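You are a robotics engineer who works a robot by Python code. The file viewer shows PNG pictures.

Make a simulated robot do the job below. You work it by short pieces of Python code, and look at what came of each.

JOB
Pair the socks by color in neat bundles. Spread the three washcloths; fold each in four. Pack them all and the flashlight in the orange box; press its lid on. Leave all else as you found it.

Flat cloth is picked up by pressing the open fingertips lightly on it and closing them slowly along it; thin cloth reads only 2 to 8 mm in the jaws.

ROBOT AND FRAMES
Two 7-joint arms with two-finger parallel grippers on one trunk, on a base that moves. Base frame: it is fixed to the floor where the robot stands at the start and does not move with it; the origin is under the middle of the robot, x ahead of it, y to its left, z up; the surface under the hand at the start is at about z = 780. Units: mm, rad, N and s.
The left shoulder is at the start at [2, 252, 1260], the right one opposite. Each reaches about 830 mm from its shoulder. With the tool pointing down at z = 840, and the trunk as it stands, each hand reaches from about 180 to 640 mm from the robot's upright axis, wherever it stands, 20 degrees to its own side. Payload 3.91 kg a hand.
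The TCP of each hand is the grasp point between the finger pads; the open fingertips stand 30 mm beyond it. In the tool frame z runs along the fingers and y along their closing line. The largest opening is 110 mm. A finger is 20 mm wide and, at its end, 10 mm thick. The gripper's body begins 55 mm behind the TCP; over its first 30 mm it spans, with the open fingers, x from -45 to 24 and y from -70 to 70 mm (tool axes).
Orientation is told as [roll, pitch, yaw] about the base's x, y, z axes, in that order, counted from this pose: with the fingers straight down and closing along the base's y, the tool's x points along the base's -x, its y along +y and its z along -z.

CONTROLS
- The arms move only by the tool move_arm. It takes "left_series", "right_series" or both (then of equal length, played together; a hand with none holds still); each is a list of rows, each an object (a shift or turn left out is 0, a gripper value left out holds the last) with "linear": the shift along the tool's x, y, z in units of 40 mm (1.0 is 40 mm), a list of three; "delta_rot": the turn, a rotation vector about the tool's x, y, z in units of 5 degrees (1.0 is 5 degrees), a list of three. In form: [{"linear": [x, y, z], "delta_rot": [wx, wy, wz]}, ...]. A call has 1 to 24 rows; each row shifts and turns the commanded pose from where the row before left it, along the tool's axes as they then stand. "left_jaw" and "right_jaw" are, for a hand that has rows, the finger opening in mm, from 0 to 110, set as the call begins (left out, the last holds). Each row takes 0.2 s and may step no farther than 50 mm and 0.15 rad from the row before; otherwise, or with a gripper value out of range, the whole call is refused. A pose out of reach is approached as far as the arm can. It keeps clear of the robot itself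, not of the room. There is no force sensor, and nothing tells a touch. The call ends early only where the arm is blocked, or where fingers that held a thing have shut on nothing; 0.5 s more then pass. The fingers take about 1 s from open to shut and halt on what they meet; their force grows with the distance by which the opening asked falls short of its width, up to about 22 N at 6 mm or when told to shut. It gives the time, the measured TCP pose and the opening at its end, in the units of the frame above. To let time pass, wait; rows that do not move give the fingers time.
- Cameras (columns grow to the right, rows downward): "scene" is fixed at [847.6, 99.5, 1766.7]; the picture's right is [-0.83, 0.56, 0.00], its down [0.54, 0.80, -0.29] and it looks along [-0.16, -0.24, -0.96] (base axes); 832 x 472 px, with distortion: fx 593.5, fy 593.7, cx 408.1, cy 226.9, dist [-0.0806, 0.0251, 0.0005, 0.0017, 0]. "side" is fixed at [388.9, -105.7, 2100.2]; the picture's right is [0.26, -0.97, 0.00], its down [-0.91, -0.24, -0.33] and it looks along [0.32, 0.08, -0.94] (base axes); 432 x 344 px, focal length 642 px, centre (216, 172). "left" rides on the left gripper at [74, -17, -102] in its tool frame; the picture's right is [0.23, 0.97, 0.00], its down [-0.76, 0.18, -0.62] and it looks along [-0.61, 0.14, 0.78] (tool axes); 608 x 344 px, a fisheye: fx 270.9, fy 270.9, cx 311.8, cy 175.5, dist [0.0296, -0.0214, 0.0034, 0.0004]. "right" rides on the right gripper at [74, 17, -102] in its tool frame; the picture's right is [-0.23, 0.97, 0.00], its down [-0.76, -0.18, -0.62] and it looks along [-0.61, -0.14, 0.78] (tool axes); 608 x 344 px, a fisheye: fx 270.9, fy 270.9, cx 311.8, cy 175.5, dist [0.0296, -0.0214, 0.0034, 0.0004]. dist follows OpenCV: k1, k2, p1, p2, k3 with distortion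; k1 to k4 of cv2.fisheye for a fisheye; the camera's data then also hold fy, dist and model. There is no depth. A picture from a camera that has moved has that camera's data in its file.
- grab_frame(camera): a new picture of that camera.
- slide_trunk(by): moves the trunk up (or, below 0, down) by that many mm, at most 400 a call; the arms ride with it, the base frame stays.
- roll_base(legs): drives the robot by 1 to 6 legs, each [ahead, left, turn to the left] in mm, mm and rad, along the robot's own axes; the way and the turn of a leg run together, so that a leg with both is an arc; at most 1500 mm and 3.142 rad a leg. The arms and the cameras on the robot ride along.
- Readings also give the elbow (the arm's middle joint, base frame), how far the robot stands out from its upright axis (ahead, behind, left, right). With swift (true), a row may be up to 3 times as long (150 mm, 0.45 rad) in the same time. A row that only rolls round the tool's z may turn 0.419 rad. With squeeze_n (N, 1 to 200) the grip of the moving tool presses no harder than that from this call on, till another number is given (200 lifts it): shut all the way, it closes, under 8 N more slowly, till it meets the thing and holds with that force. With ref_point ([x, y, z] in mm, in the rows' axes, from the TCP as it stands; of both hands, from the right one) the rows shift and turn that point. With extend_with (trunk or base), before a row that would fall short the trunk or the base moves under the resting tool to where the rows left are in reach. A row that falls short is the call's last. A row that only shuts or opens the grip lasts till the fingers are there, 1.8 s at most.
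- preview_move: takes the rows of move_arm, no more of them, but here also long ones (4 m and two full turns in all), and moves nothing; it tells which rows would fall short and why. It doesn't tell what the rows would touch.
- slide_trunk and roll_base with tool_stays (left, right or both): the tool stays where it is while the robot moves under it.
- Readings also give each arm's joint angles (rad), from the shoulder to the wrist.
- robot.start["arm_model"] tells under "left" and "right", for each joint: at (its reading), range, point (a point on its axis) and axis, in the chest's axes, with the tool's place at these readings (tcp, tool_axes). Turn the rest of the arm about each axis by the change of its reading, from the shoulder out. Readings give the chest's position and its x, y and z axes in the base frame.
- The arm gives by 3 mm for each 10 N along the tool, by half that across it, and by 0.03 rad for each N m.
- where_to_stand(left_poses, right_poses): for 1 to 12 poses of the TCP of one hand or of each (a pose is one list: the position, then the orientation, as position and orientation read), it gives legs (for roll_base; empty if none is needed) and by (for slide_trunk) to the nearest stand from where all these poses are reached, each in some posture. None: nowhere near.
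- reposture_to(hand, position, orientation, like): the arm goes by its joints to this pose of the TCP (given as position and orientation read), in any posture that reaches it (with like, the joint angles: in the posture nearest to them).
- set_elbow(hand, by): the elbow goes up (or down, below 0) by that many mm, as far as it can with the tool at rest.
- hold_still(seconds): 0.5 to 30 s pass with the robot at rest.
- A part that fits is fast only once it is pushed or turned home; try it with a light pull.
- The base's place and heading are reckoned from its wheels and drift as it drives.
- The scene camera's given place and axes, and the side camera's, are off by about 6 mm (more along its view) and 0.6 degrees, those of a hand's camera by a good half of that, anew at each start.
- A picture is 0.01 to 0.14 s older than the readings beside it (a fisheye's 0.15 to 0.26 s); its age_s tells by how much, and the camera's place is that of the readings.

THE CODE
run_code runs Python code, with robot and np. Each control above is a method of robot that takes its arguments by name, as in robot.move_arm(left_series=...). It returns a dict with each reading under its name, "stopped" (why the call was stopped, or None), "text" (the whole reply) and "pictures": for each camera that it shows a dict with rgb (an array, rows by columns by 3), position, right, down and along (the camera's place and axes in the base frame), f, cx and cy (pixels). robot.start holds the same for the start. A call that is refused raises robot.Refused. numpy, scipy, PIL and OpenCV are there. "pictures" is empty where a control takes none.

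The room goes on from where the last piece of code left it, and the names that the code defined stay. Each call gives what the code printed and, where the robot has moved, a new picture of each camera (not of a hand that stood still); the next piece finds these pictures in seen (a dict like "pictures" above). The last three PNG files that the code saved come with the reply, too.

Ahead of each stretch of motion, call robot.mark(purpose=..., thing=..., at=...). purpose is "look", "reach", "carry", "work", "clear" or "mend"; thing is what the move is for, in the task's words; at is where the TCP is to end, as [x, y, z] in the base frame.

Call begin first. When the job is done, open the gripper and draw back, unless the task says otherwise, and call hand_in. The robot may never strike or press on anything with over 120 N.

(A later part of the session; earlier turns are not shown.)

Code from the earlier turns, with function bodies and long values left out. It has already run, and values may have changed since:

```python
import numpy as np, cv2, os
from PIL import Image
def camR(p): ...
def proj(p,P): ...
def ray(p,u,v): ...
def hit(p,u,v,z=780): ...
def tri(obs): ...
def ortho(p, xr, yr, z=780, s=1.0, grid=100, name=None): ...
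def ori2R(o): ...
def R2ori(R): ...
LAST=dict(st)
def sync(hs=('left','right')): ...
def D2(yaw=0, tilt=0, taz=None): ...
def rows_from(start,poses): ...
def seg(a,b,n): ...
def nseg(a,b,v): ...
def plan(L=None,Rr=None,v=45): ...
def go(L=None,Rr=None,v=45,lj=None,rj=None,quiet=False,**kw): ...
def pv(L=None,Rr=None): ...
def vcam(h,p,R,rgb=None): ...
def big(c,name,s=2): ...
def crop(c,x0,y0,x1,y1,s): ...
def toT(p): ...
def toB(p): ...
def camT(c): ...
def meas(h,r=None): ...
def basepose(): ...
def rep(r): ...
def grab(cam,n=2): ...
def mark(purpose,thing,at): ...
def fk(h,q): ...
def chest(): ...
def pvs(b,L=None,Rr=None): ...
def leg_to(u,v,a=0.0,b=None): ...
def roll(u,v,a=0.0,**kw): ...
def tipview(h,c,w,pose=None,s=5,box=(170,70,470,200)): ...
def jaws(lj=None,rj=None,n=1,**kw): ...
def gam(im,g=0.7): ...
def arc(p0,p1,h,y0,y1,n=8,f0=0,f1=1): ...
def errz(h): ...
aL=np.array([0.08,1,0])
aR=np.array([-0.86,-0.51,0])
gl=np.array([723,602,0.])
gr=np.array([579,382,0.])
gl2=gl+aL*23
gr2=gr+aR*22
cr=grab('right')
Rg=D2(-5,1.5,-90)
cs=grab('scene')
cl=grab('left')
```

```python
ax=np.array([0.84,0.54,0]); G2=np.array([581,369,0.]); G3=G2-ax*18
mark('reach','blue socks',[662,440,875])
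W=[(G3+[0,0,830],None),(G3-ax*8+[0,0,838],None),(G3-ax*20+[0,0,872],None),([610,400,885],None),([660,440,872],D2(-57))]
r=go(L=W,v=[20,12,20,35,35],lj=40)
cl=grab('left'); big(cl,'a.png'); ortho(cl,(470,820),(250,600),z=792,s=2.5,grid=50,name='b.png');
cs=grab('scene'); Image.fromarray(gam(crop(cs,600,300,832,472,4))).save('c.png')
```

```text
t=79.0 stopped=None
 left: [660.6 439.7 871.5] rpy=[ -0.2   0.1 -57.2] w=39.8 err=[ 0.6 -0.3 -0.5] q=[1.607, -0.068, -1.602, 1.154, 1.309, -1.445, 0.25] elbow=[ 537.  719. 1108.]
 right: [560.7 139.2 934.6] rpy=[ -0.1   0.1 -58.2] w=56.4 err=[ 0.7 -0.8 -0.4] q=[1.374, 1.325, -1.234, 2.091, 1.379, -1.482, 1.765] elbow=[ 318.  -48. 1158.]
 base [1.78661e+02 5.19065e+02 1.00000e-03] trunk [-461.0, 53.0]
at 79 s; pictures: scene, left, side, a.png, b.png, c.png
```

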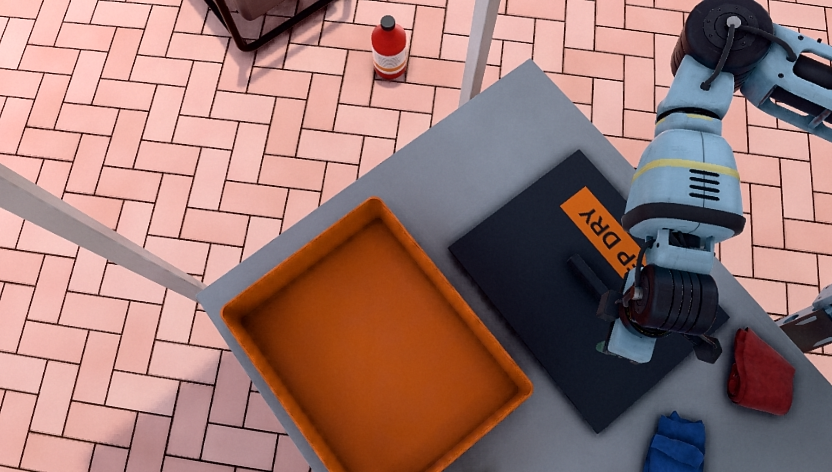

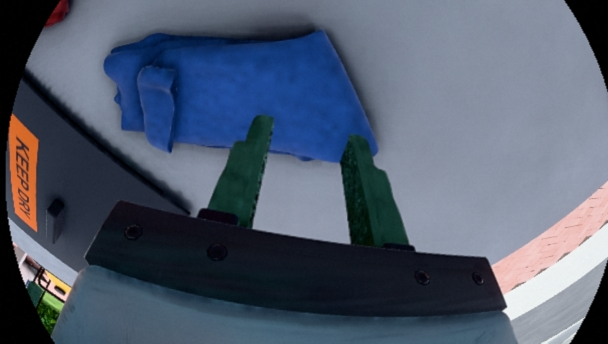

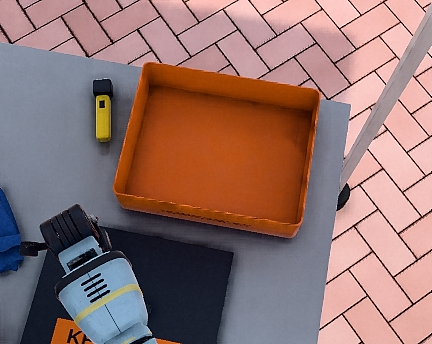

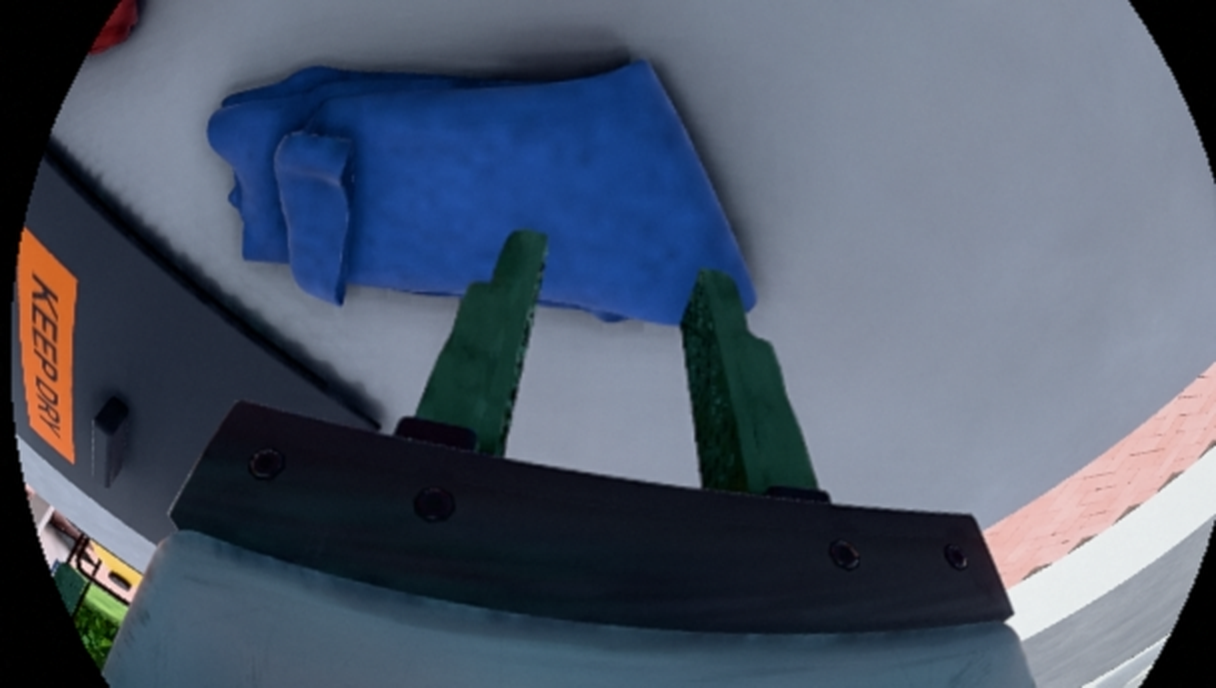

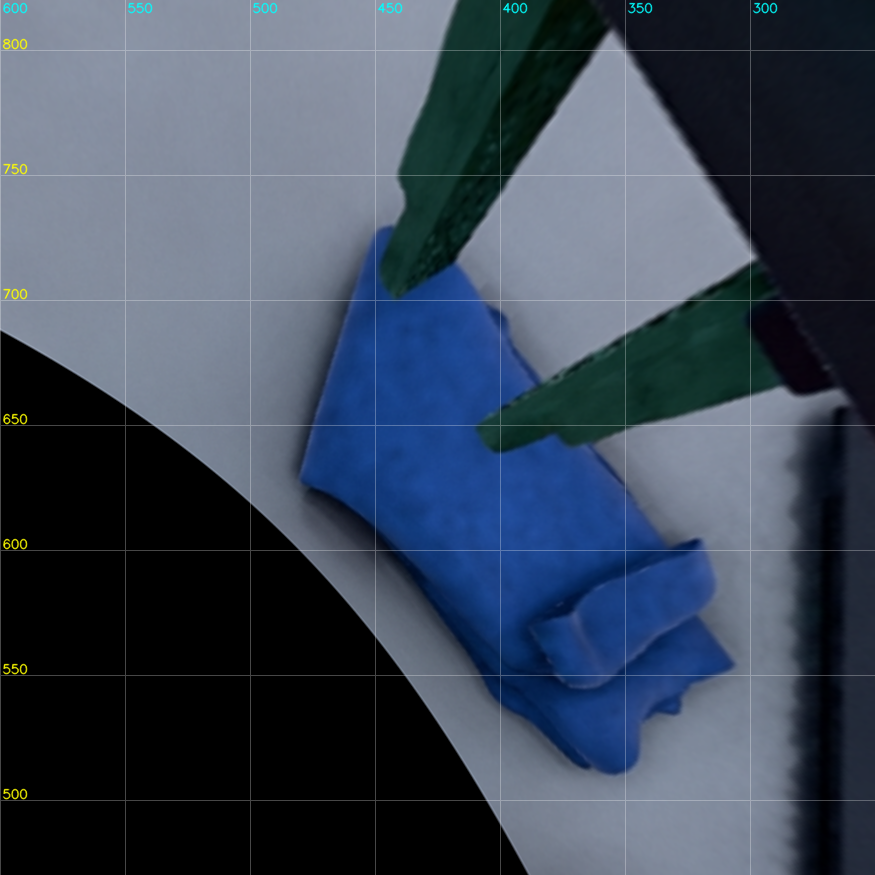

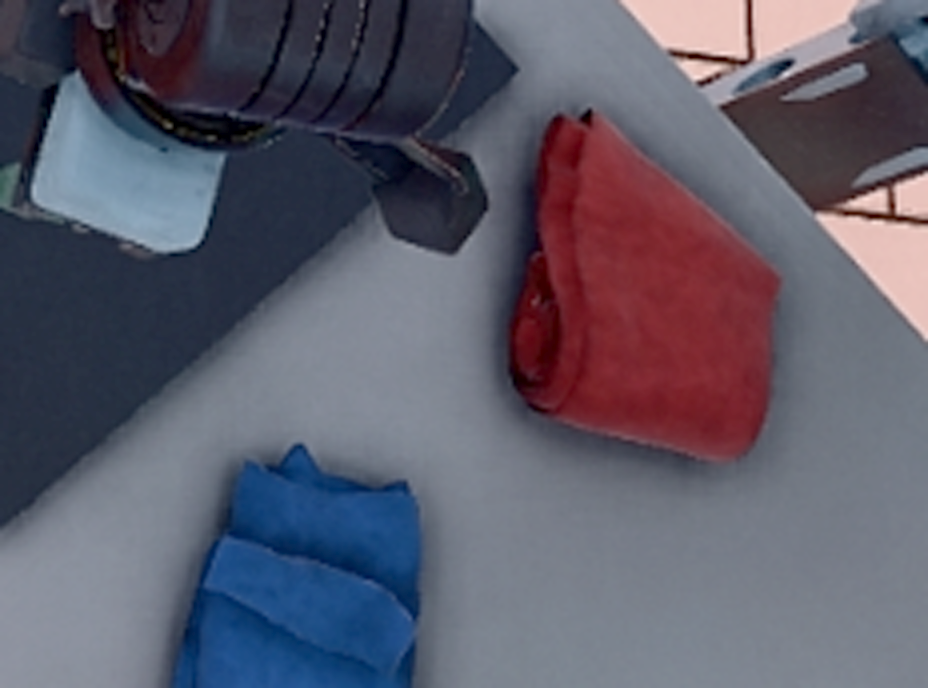

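```python
ax=np.array([0.83,0.55,0]); G=np.array([660,455,0.])
Rg=D2(-56.5,5,-146.5)
r=go(L=[(G+[0,0,840],Rg),(G+[0,0,820],None),(G+[0,0,812],None)],v=[20,12,5],lj=56)
r=jaws(lj=0)
cl=grab('left'); big(cl,'a.png')
```

```text
t=80.7 stopped=None
 left: [660.6 454.1 815.5] rpy=[ -5.1  -0.2 -56.6] w=55.9 err=[ 0.6 -0.9  3.5] q=[1.497, -0.049, -1.593, 1.054, 1.307, -1.36, 0.14] elbow=[ 525.  725. 1074.]
 right: [560.6 138.8 934.6] rpy=[ -0.1   0.1 -58.2] w=56.4 err=[ 0.6 -1.2 -0.4] q=[1.374, 1.323, -1.234, 2.089, 1.377, -1.482, 1.765] elbow=[ 318.  -48. 1158.]
 base [1.78655e+02 5.18965e+02 1.00000e-03] trunk [-461.0, 53.0]
t=82.6 stopped=None
 left: [659.9 452.1 816.9] rpy=[ -5.3  -0.3 -56.7] w=10.1 err=[-0.1 -2.9  4.9] q=[1.497, -0.051, -1.588, 1.052, 1.309, -1.361, 0.136] elbow=[ 525.  724. 1074.]
 right: [560.2 138.6 934.9] rpy=[ -0.1   0.1 -58.2] w=56.4 err=[ 0.2 -1.4 -0.1] q=[1.374, 1.325, -1.234, 2.089, 1.379, -1.482, 1.765] elbow=[ 318.  -48. 1158.]
 base [1.78655e+02 5.18965e+02 1.00000e-03] trunk [-461.0, 53.0]
at 83 s; pictures: scene, left, side, a.png
```

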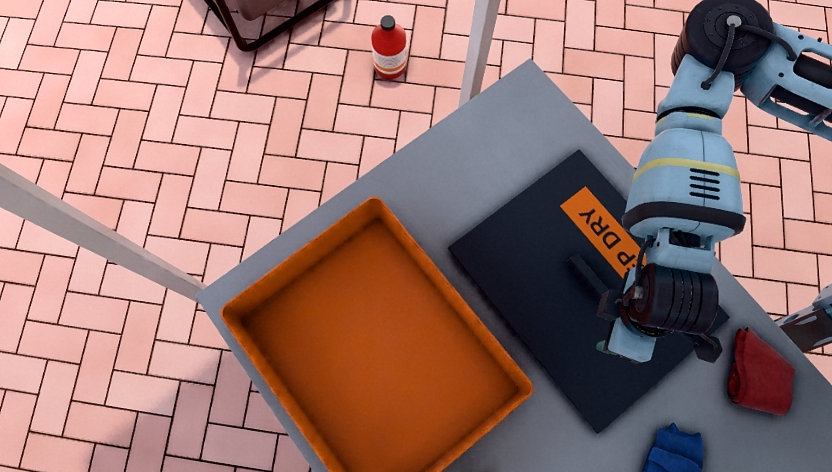

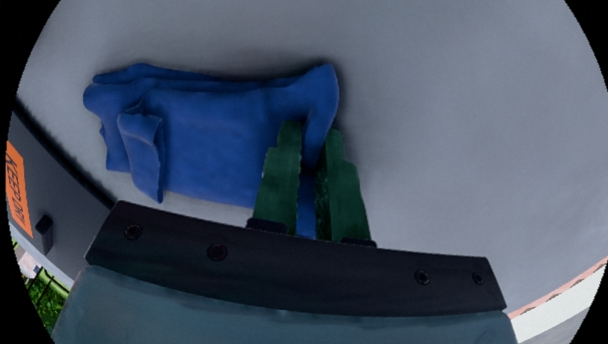

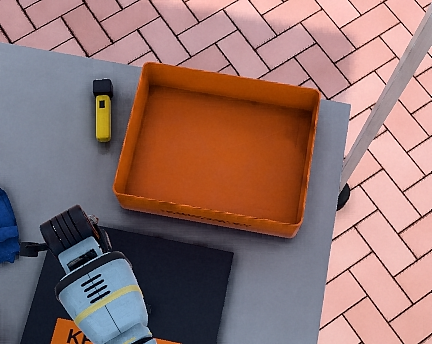

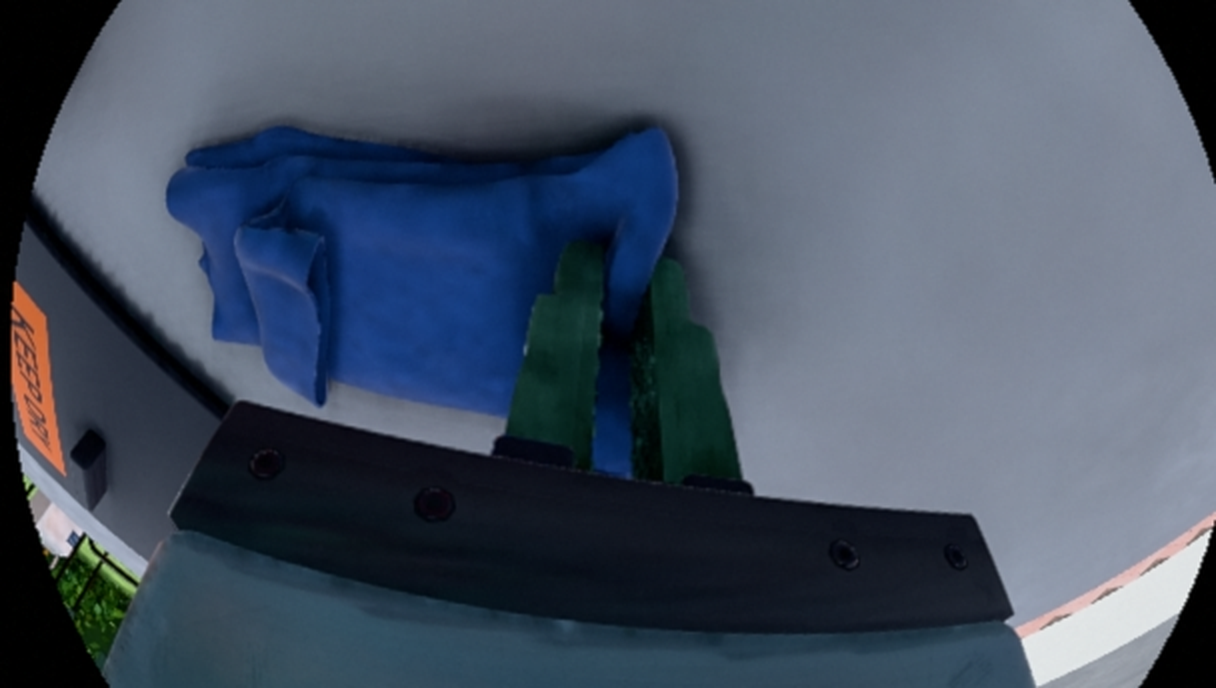

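```python
G2=G-ax*122
mark('work','blue socks',G2+[0,0,842])
W=[(G+[0,0,824],D2(-56.5))]+arc(G+[0,0,824],G2+[0,0,842],55,-56.5,-56.5,n=8)
pv(L=W)
r=go(L=W,v=[12]+[30]*8)
cl=grab('left'); big(cl,'a.png'); cs=grab('scene'); Image.fromarray(gam(crop(cs,600,300,832,472,4))).save('c.png')
```

```text
every row is in reach
t=85.0 stopped=None
 left: [559.6 387.3 841.9] rpy=[ -0.2  -0.1 -56.7] w=9.4 err=[ 0.8 -0.6 -0.1] q=[1.517, -0.155, -1.676, 1.332, 1.215, -1.44, 0.543] elbow=[ 520.  691. 1081.]
 right: [560.9 138.9 935. ] rpy=[ -0.1   0.1 -58.2] w=56.4 err=[ 0.9 -1.1 -0. ] q=[1.372, 1.323, -1.236, 2.089, 1.377, -1.48, 1.765] elbow=[ 318.  -48. 1159.]
 base [1.78655e+02 5.18965e+02 1.00000e-03] trunk [-461.0, 53.0]
at 85 s; pictures: scene, left, side, a.png, c.png
```

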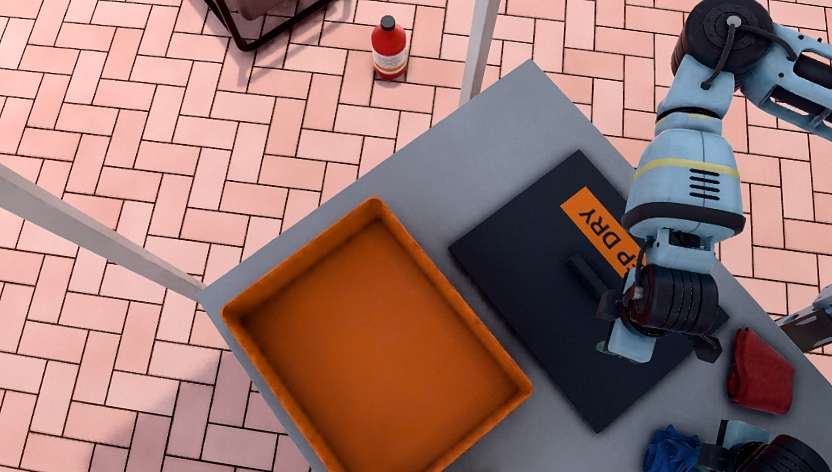

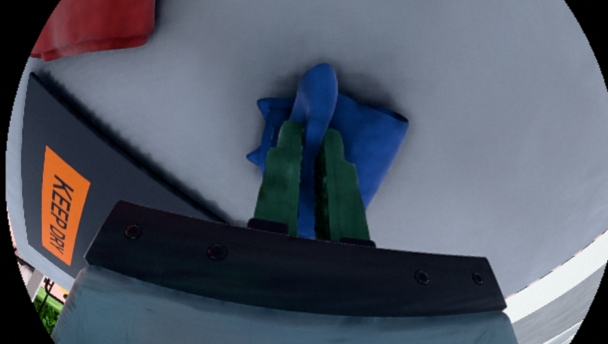

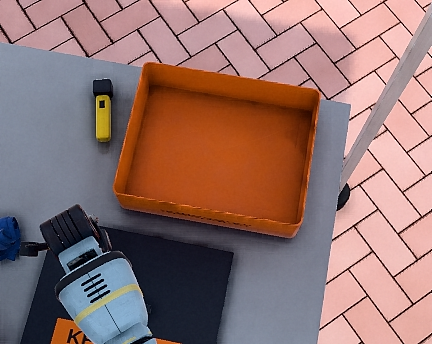

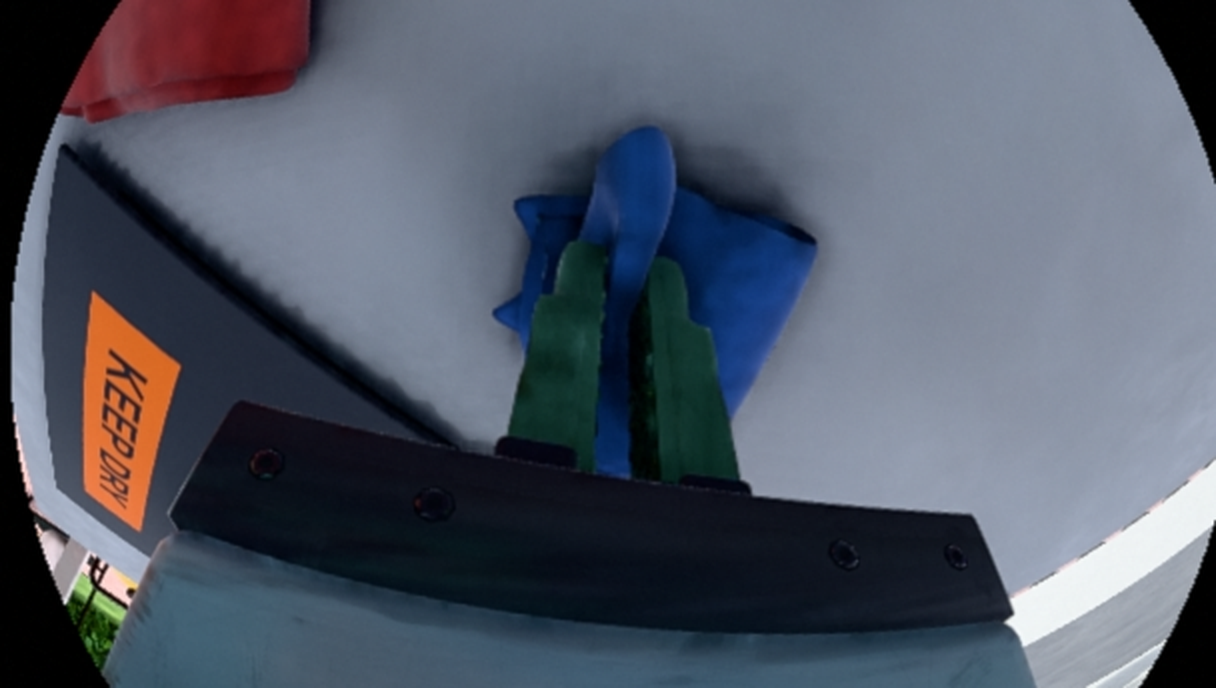

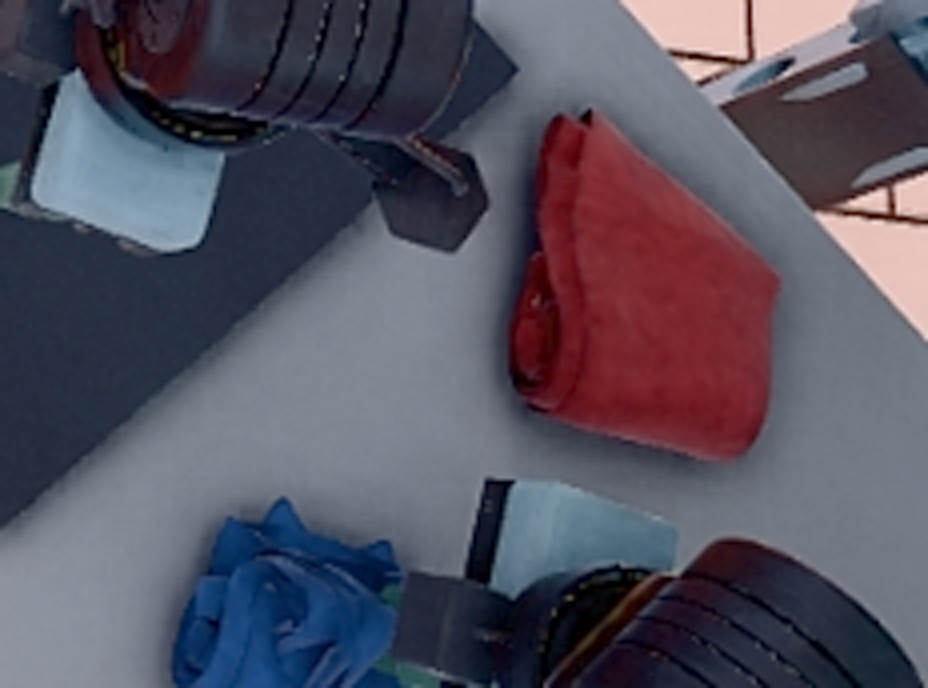

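```python
def marks(im,xr,yr,s,pts,col=(0,255,0)):
    for p in pts: cv2.drawMarker(im,(int(round((yr[1]-p[1])*s)),int(round((xr[1]-p[0])*s))),col,cv2.MARKER_CROSS,14,1)
    return im
a=marks(ortho(cl,(480,680),(280,480),z=790,s=3,grid=50),(480,680),(280,480),3,[meas('left')[0]])
b=marks(ortho(cl,(480,680),(280,480),z=825,s=3,grid=50),(480,680),(280,480),3,[meas('left')[0]])
Image.fromarray(gam(np.hstack([a,b]))).save('a.png')
```

```text
at 85 s; pictures: a.png
```

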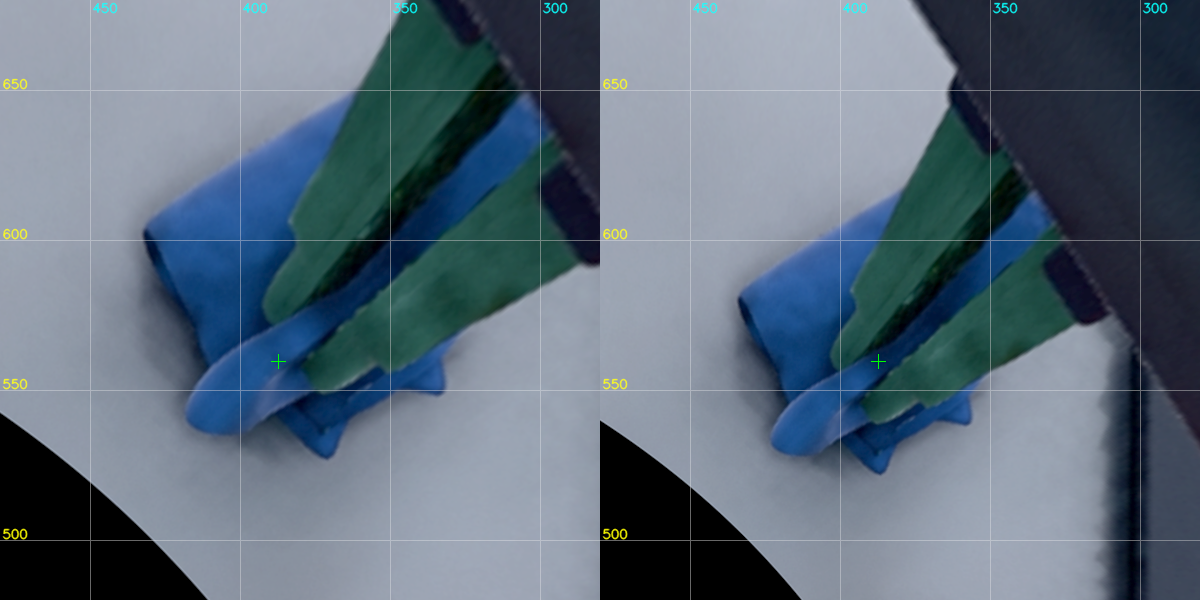

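```python
G2=np.array([567,373,0.]); G3=G2-ax*14
r=go(L=[(G2+[0,0,841],D2(-58))],v=10,quiet=True)
mark('clear','blue socks',[600,520,930])
W=[(G3+[0,0,838],None),(G3+[0,0,839],None),(G3+[0,0,885],None),([590,470,925],D2(-45))]
r=go(L=W,v=[15,10,18,35],lj=40)
cl=grab('left'); big(cl,'a.png'); cs=grab('scene'); Image.fromarray(gam(crop(cs,600,300,832,472,4))).save('c.png')
```

```text
t=88.3 stopped=None
 left: [590.9 469.7 924.1] rpy=[ -0.2   0.1 -45. ] w=40.3 err=[ 0.9 -0.3 -0.9] q=[1.639, 0.101, -1.55, 1.611, 1.318, -1.576, 0.726] elbow=[ 544.  774. 1120.]
 right: [560.8 138.7 934.7] rpy=[ -0.1   0.1 -58.2] w=56.4 err=[ 0.8 -1.3 -0.3] q=[1.37, 1.323, -1.236, 2.087, 1.377, -1.48, 1.765] elbow=[ 318.  -48. 1159.]
 base [1.78661e+02 5.19065e+02 1.00000e-03] trunk [-461.0, 53.0]
at 88 s; pictures: scene, left, side, a.png, c.png
```

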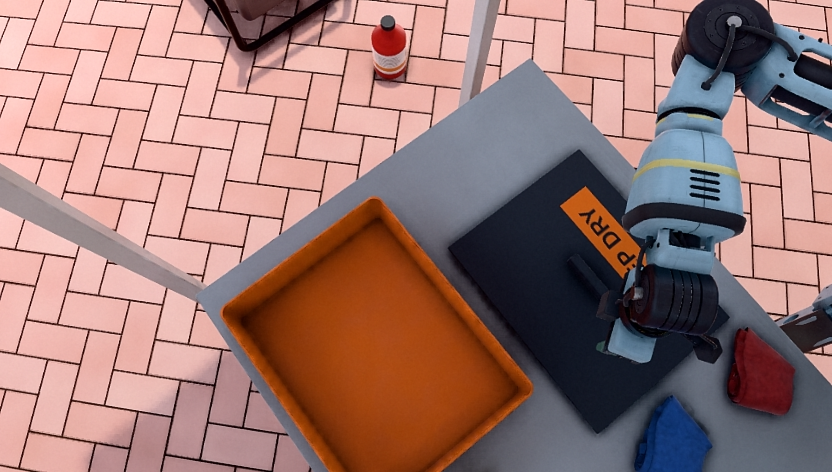

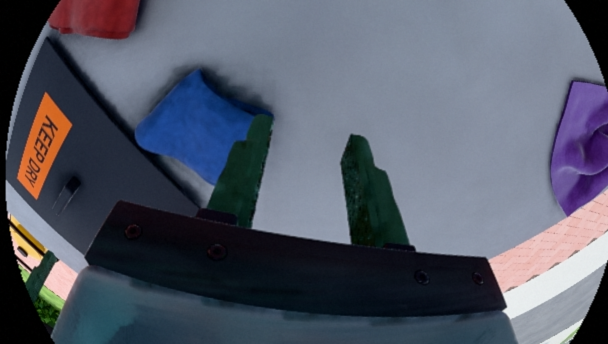

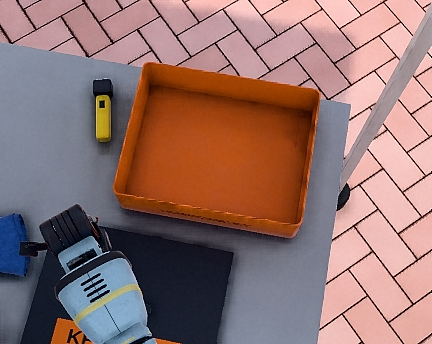

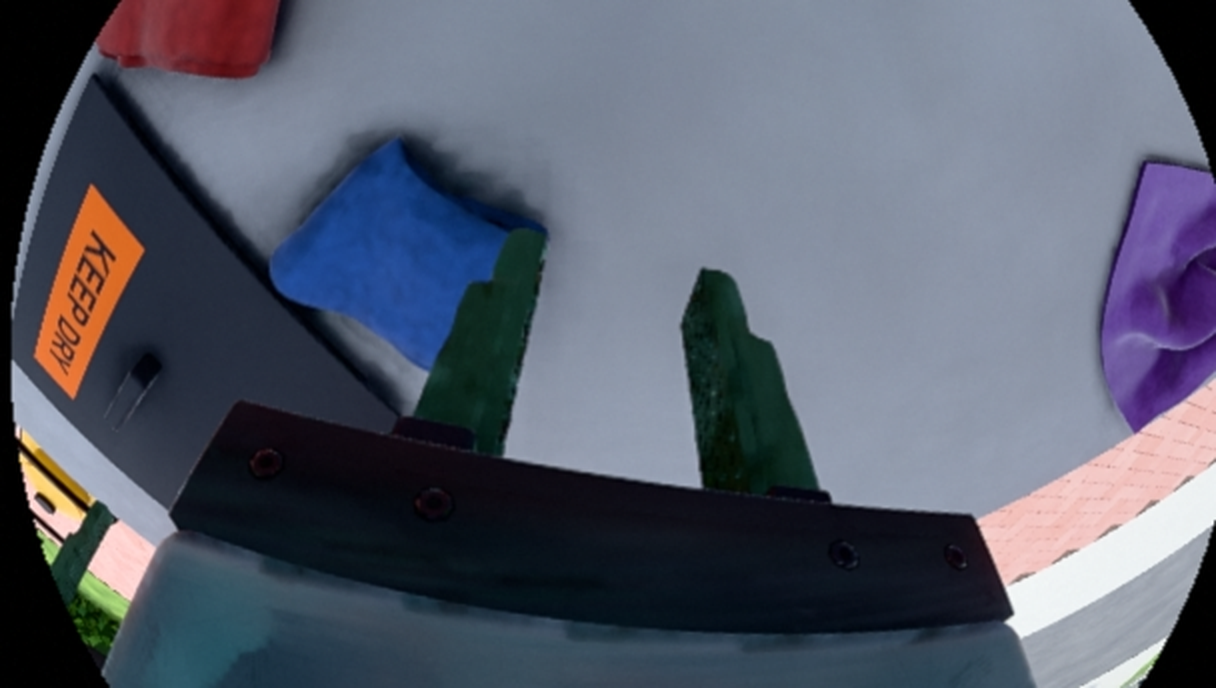

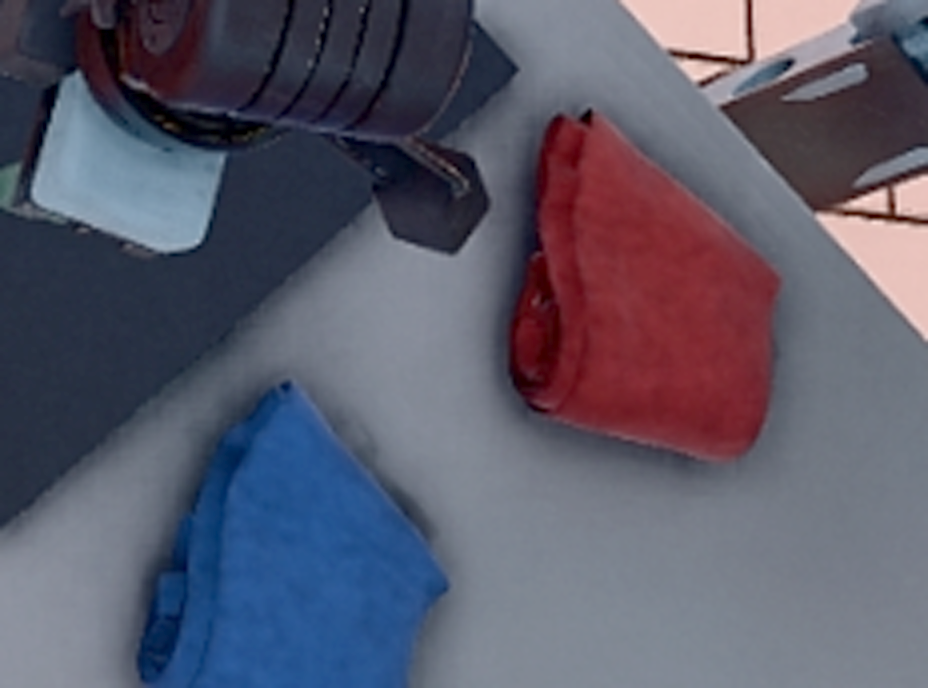

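```python
mark('reach','purple washcloth',[758,750,915])
b0=basepose(); d=np.array([165-b0[0],720-b0[1],0])
WL=[(np.array([758,750,915])-d,D2(67))]; WR=[(np.array([620,470,950])-d,D2(-50))]
pv(WL,WR)
r=go(L=WL,Rr=WR,lj=44,rj=44,quiet=True)
r=roll(165,720)
cl=grab('left');cr=grab('right')
ortho(cl,(650,1080),(600,1100),z=784,s=2,grid=50,name='a.png');ortho(cr,(280,800),(200,800),z=795,s=1.6,grid=50,name='b.png');
```

```text
every row is in reach
leg [-13.55 201.04  -0.  ] took 2.5
t=94.1 stopped=None
 left: [759.7 743.1 914.4] rpy=[-0.   0.2 66.8] w=44.4 err=[0. 0. 0.] q=[1.618, 0.042, -1.347, 0.894, 1.225, -1.553, 1.995] elbow=[ 532.  951. 1120.]
 right: [620.6 463.3 950. ] rpy=[ -0.1   0.  -50.1] w=44.4 err=[0. 0. 0.] q=[1.496, 0.874, -1.255, 1.908, 1.332, -1.655, 1.85] elbow=[ 424.  226. 1122.]
 base [ 1.64959e+02  7.17768e+02 -7.00000e-03] trunk [-461.0, 53.0]
at 94 s; pictures: scene, right, left, side, a.png, b.png
```

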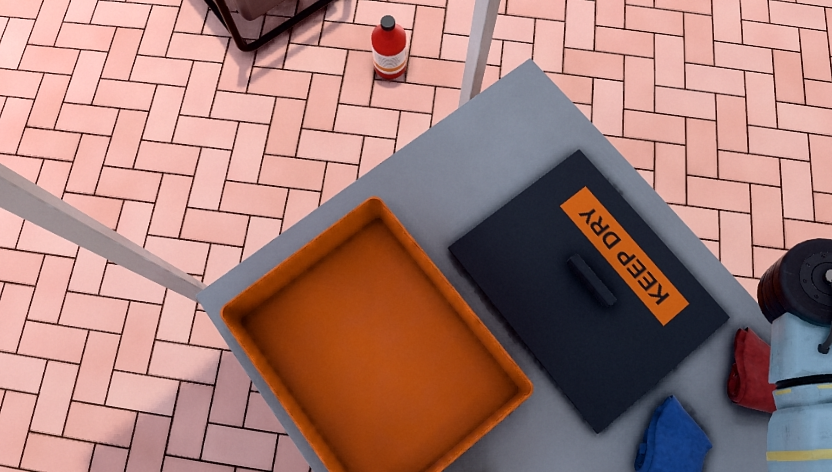

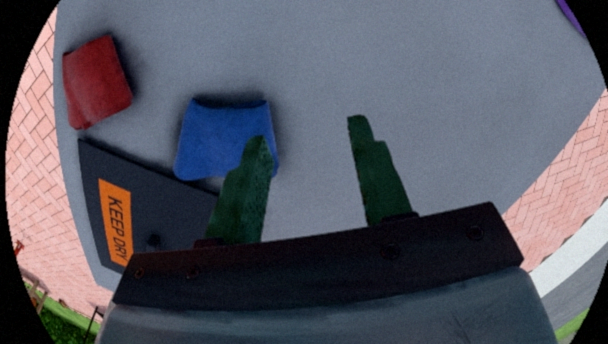

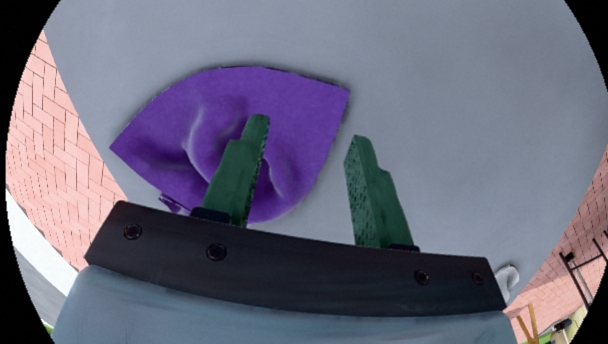

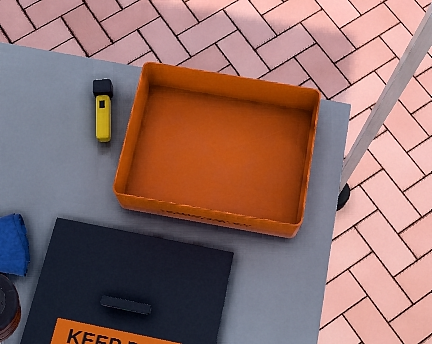

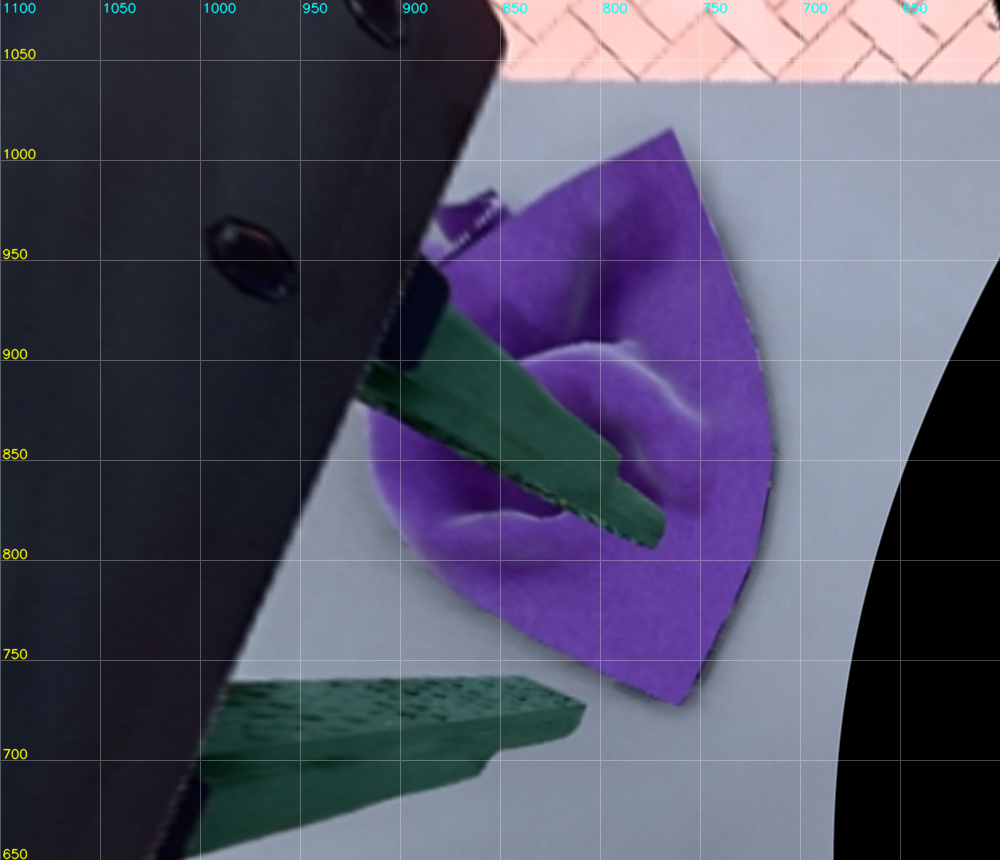

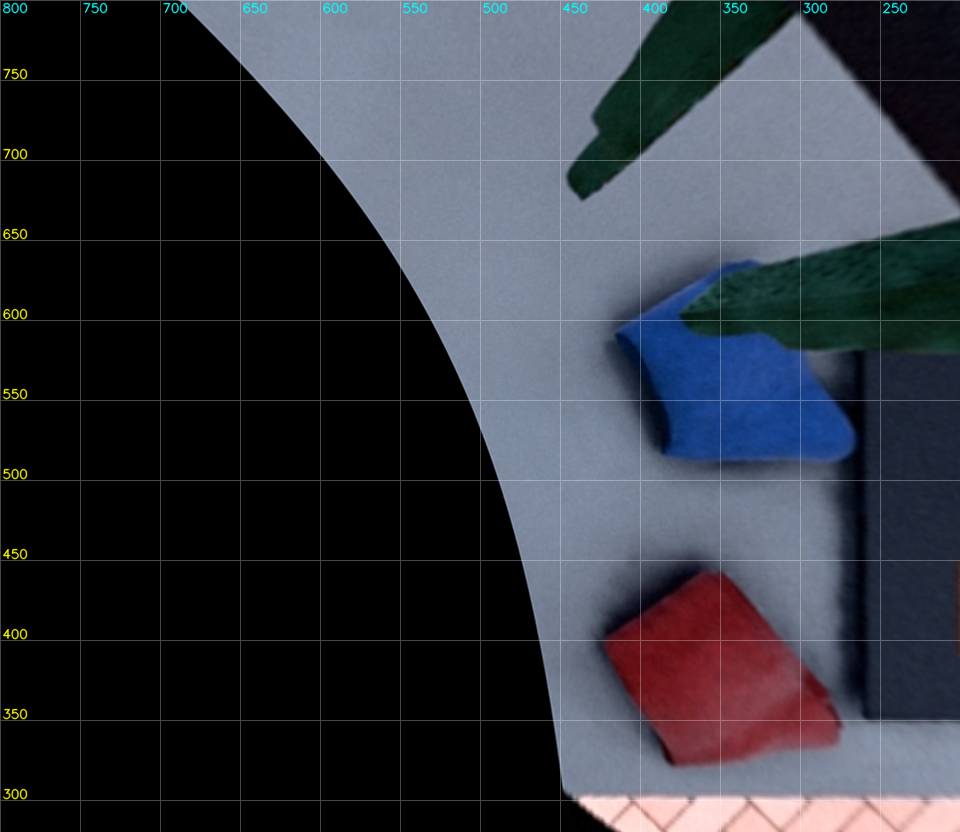

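```python
G=np.array([761,755,0.])
r=go(L=[(G+[0,0,822],D2(63)),(G+[0,0,808.5],None)],v=[30,7])
cl=grab('left'); big(cl,'a.png')
if errz('left')>1.3:
    r=jaws(lj=0)
cl=grab('left'); big(cl,'b.png')
```

```text
t=95.6 stopped=None
 left: [761.1 755.7 812.6] rpy=[-0.3 -0.2 63.3] w=44.2 err=[0.1 0.7 4.1] q=[1.48, -0.037, -1.37, 0.651, 1.143, -1.363, 1.801] elbow=[ 514.  925. 1077.]
 right: [619.9 464.1 950.2] rpy=[ -0.1   0.  -50.1] w=44.4 err=[-0.7  0.8  0.2] q=[1.494, 0.874, -1.257, 1.906, 1.33, -1.653, 1.848] elbow=[ 425.  227. 1122.]
 base [ 1.64782e+02  7.18179e+02 -7.00000e-03] trunk [-461.0, 53.0]
t=97.0 stopped=None
 left: [762.  754.6 812.9] rpy=[-0.6 -0.2 62.9] w=5.8 err=[ 1.  -0.4  4.4] q=[1.48, -0.035, -1.368, 0.658, 1.14, -1.36, 1.799] elbow=[ 515.  926. 1076.]
 right: [620.3 463.9 950.1] rpy=[  0.    0.  -50.1] w=44.4 err=[-0.3  0.6  0.1] q=[1.496, 0.874, -1.257, 1.906, 1.332, -1.655, 1.85] elbow=[ 425.  226. 1122.]
 base [ 1.64881e+02  7.18173e+02 -7.00000e-03] trunk [-461.0, 53.0]
at 97 s; pictures: scene, left, side, a.png, b.png
```

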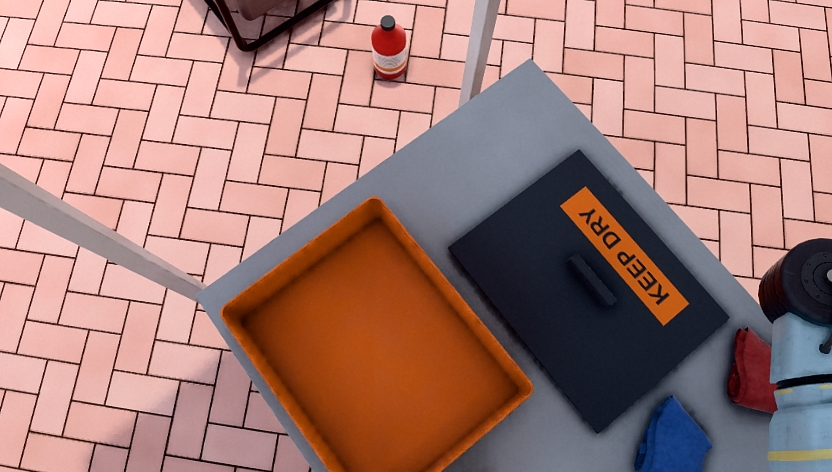

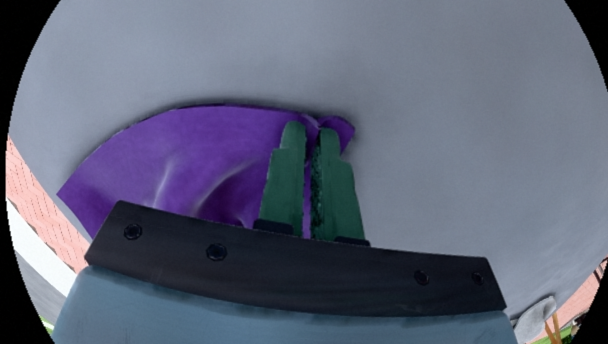

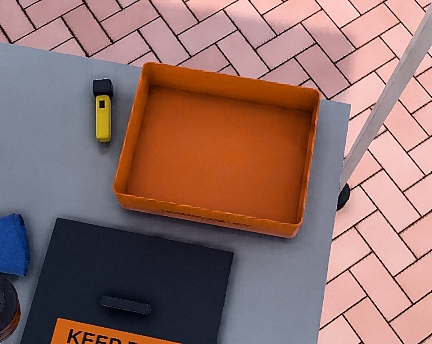

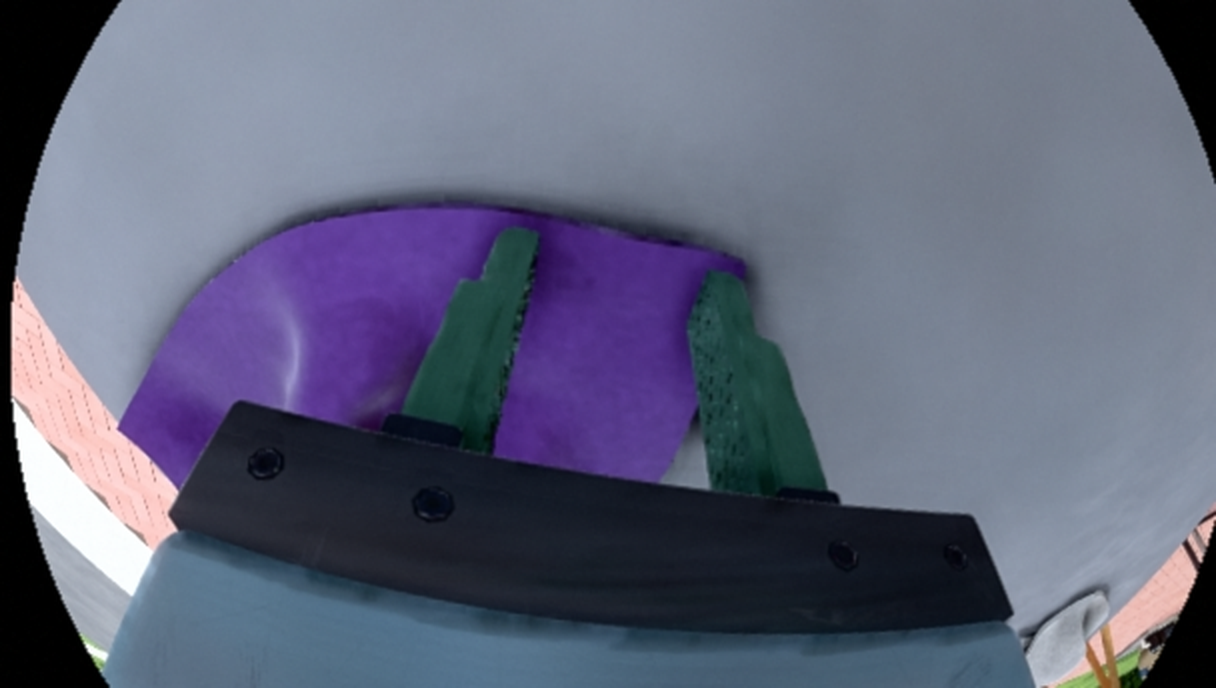

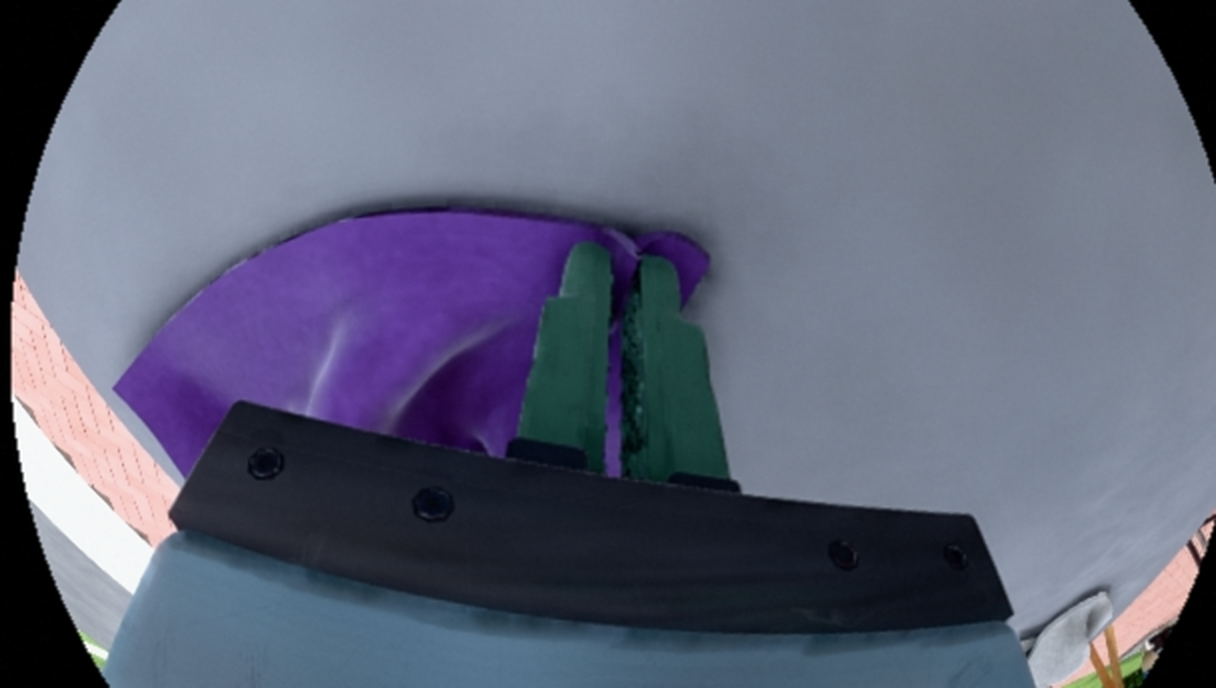

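```python
mark('work','purple washcloth',[470,805,824])
WL=[([755,757,822],None),([600,780,824],D2(50)),([470,805,824],D2(40))]
WR=[([620,466,950],None),([640,560,935],D2(10)),([680,690,905],D2(75))]
pv(WL,WR)
r=go(L=WL,Rr=WR,v=[12,30,30])
cl=grab('left');cr=grab('right')
ortho(cr,(420,900),(550,1050),z=784,s=2,grid=50,name='a.png');
```

```text
every row is in reach
t=101.3 stopped=None
 left: [470.1 805.7 823.5] rpy=[-0.2  0.  40.2] w=4.8 err=[ 0.1  0.7 -0.5] q=[1.299, 0.543, -1.604, 2.135, 0.951, -1.555, 2.311] elbow=[ 457. 1114. 1035.]
 right: [680.6 690.7 905.3] rpy=[ 0.1 -0.2 75.2] w=44.4 err=[0.6 0.7 0.3] q=[1.621, 0.208, -1.499, 1.356, 1.306, -1.524, -0.173] elbow=[ 526.  424. 1117.]
 base [ 1.64881e+02  7.18173e+02 -7.00000e-03] trunk [-461.0, 53.0]
at 101 s; pictures: scene, right, left, side, a.png
```

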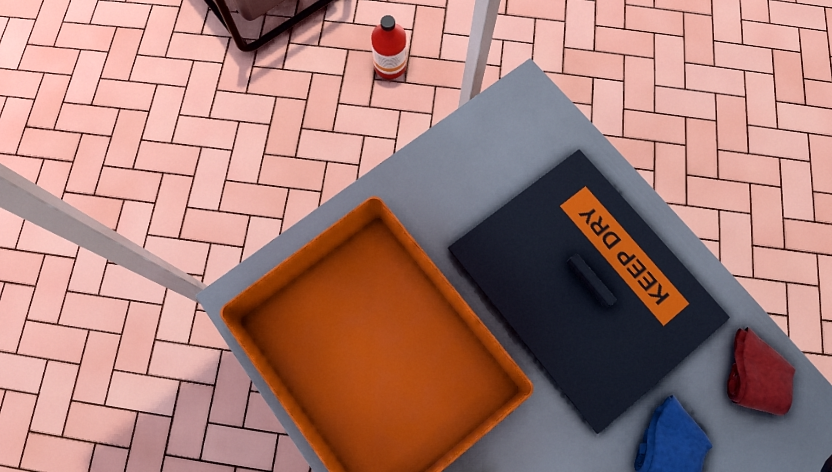

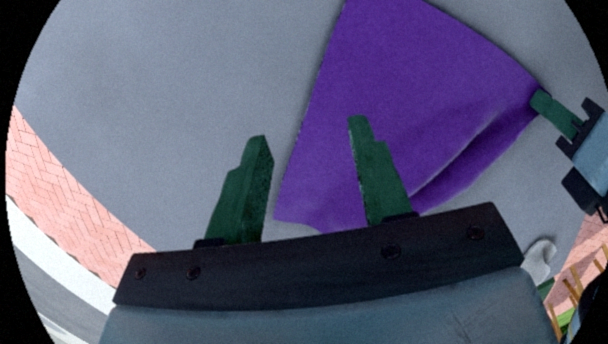

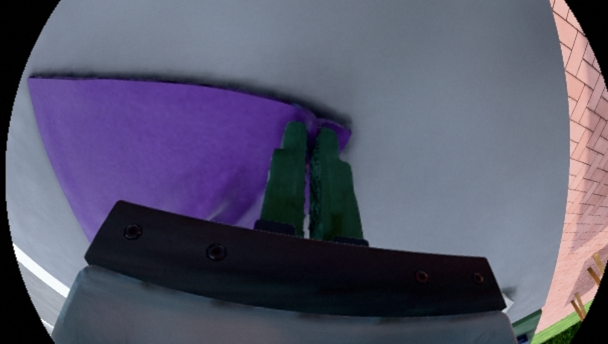

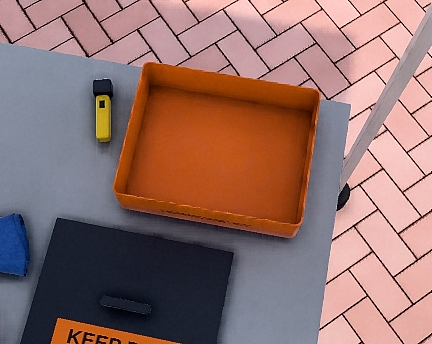

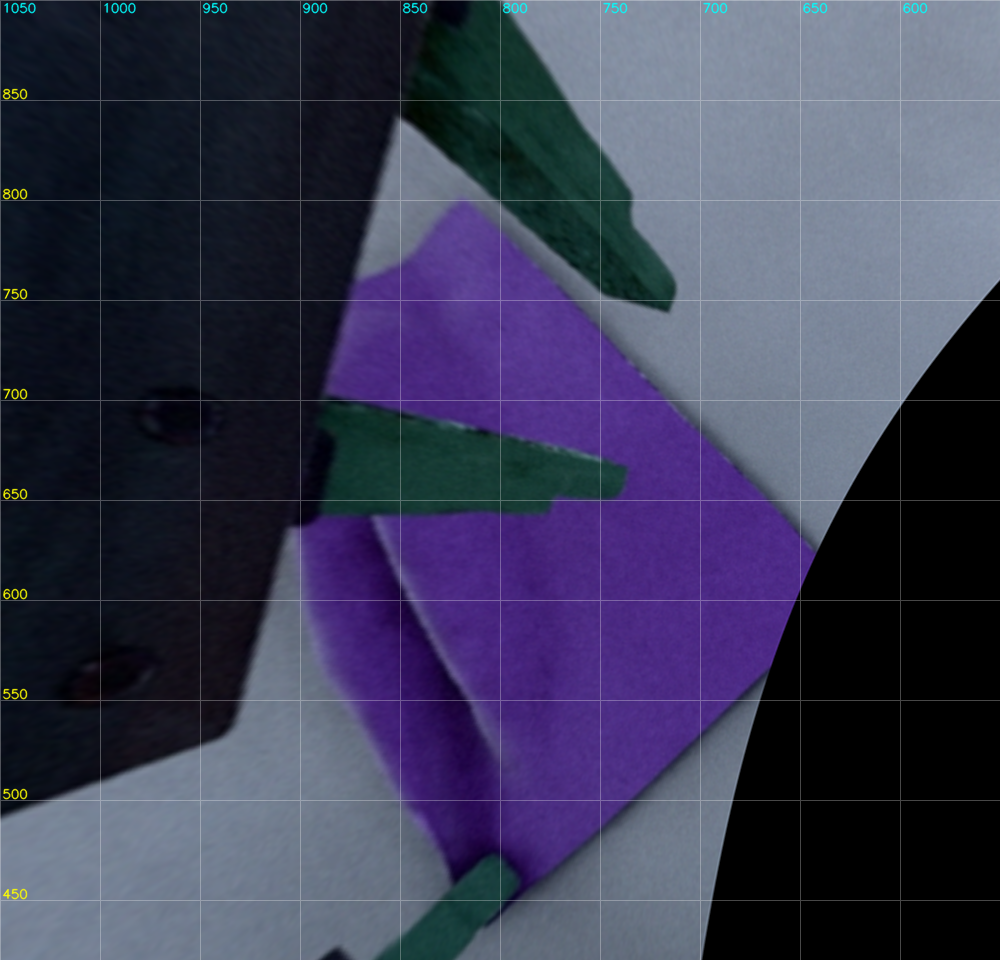

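```python
G=np.array([591,658,0.])
mark('reach','purple washcloth',G+[0,0,806])
WR=[(G+[0,0,850],D2(42)),(G+[0,0,818],None)]
pv(Rr=WR)
r=go(Rr=WR,v=[30,20])
cr=grab('right'); ortho(cr,(520,700),(560,800),z=783,s=4,grid=50,name='a.png');
```

```text
every row is in reach
t=103.2 stopped=None
 left: [470.3 805.6 823.5] rpy=[-0.2  0.1 40.2] w=4.8 err=[ 0.3  0.6 -0.5] q=[1.299, 0.543, -1.604, 2.133, 0.951, -1.555, 2.311] elbow=[ 457. 1114. 1035.]
 right: [591.3 658.9 818.3] rpy=[ 0.   0.2 42.1] w=44.4 err=[0.3 0.9 0.3] q=[1.414, 0.368, -1.559, 1.67, 1.105, -1.463, 0.585] elbow=[ 490.  372. 1056.]
 base [ 1.64881e+02  7.18173e+02 -7.00000e-03] trunk [-461.0, 53.0]
at 103 s; pictures: scene, right, side, a.png
```

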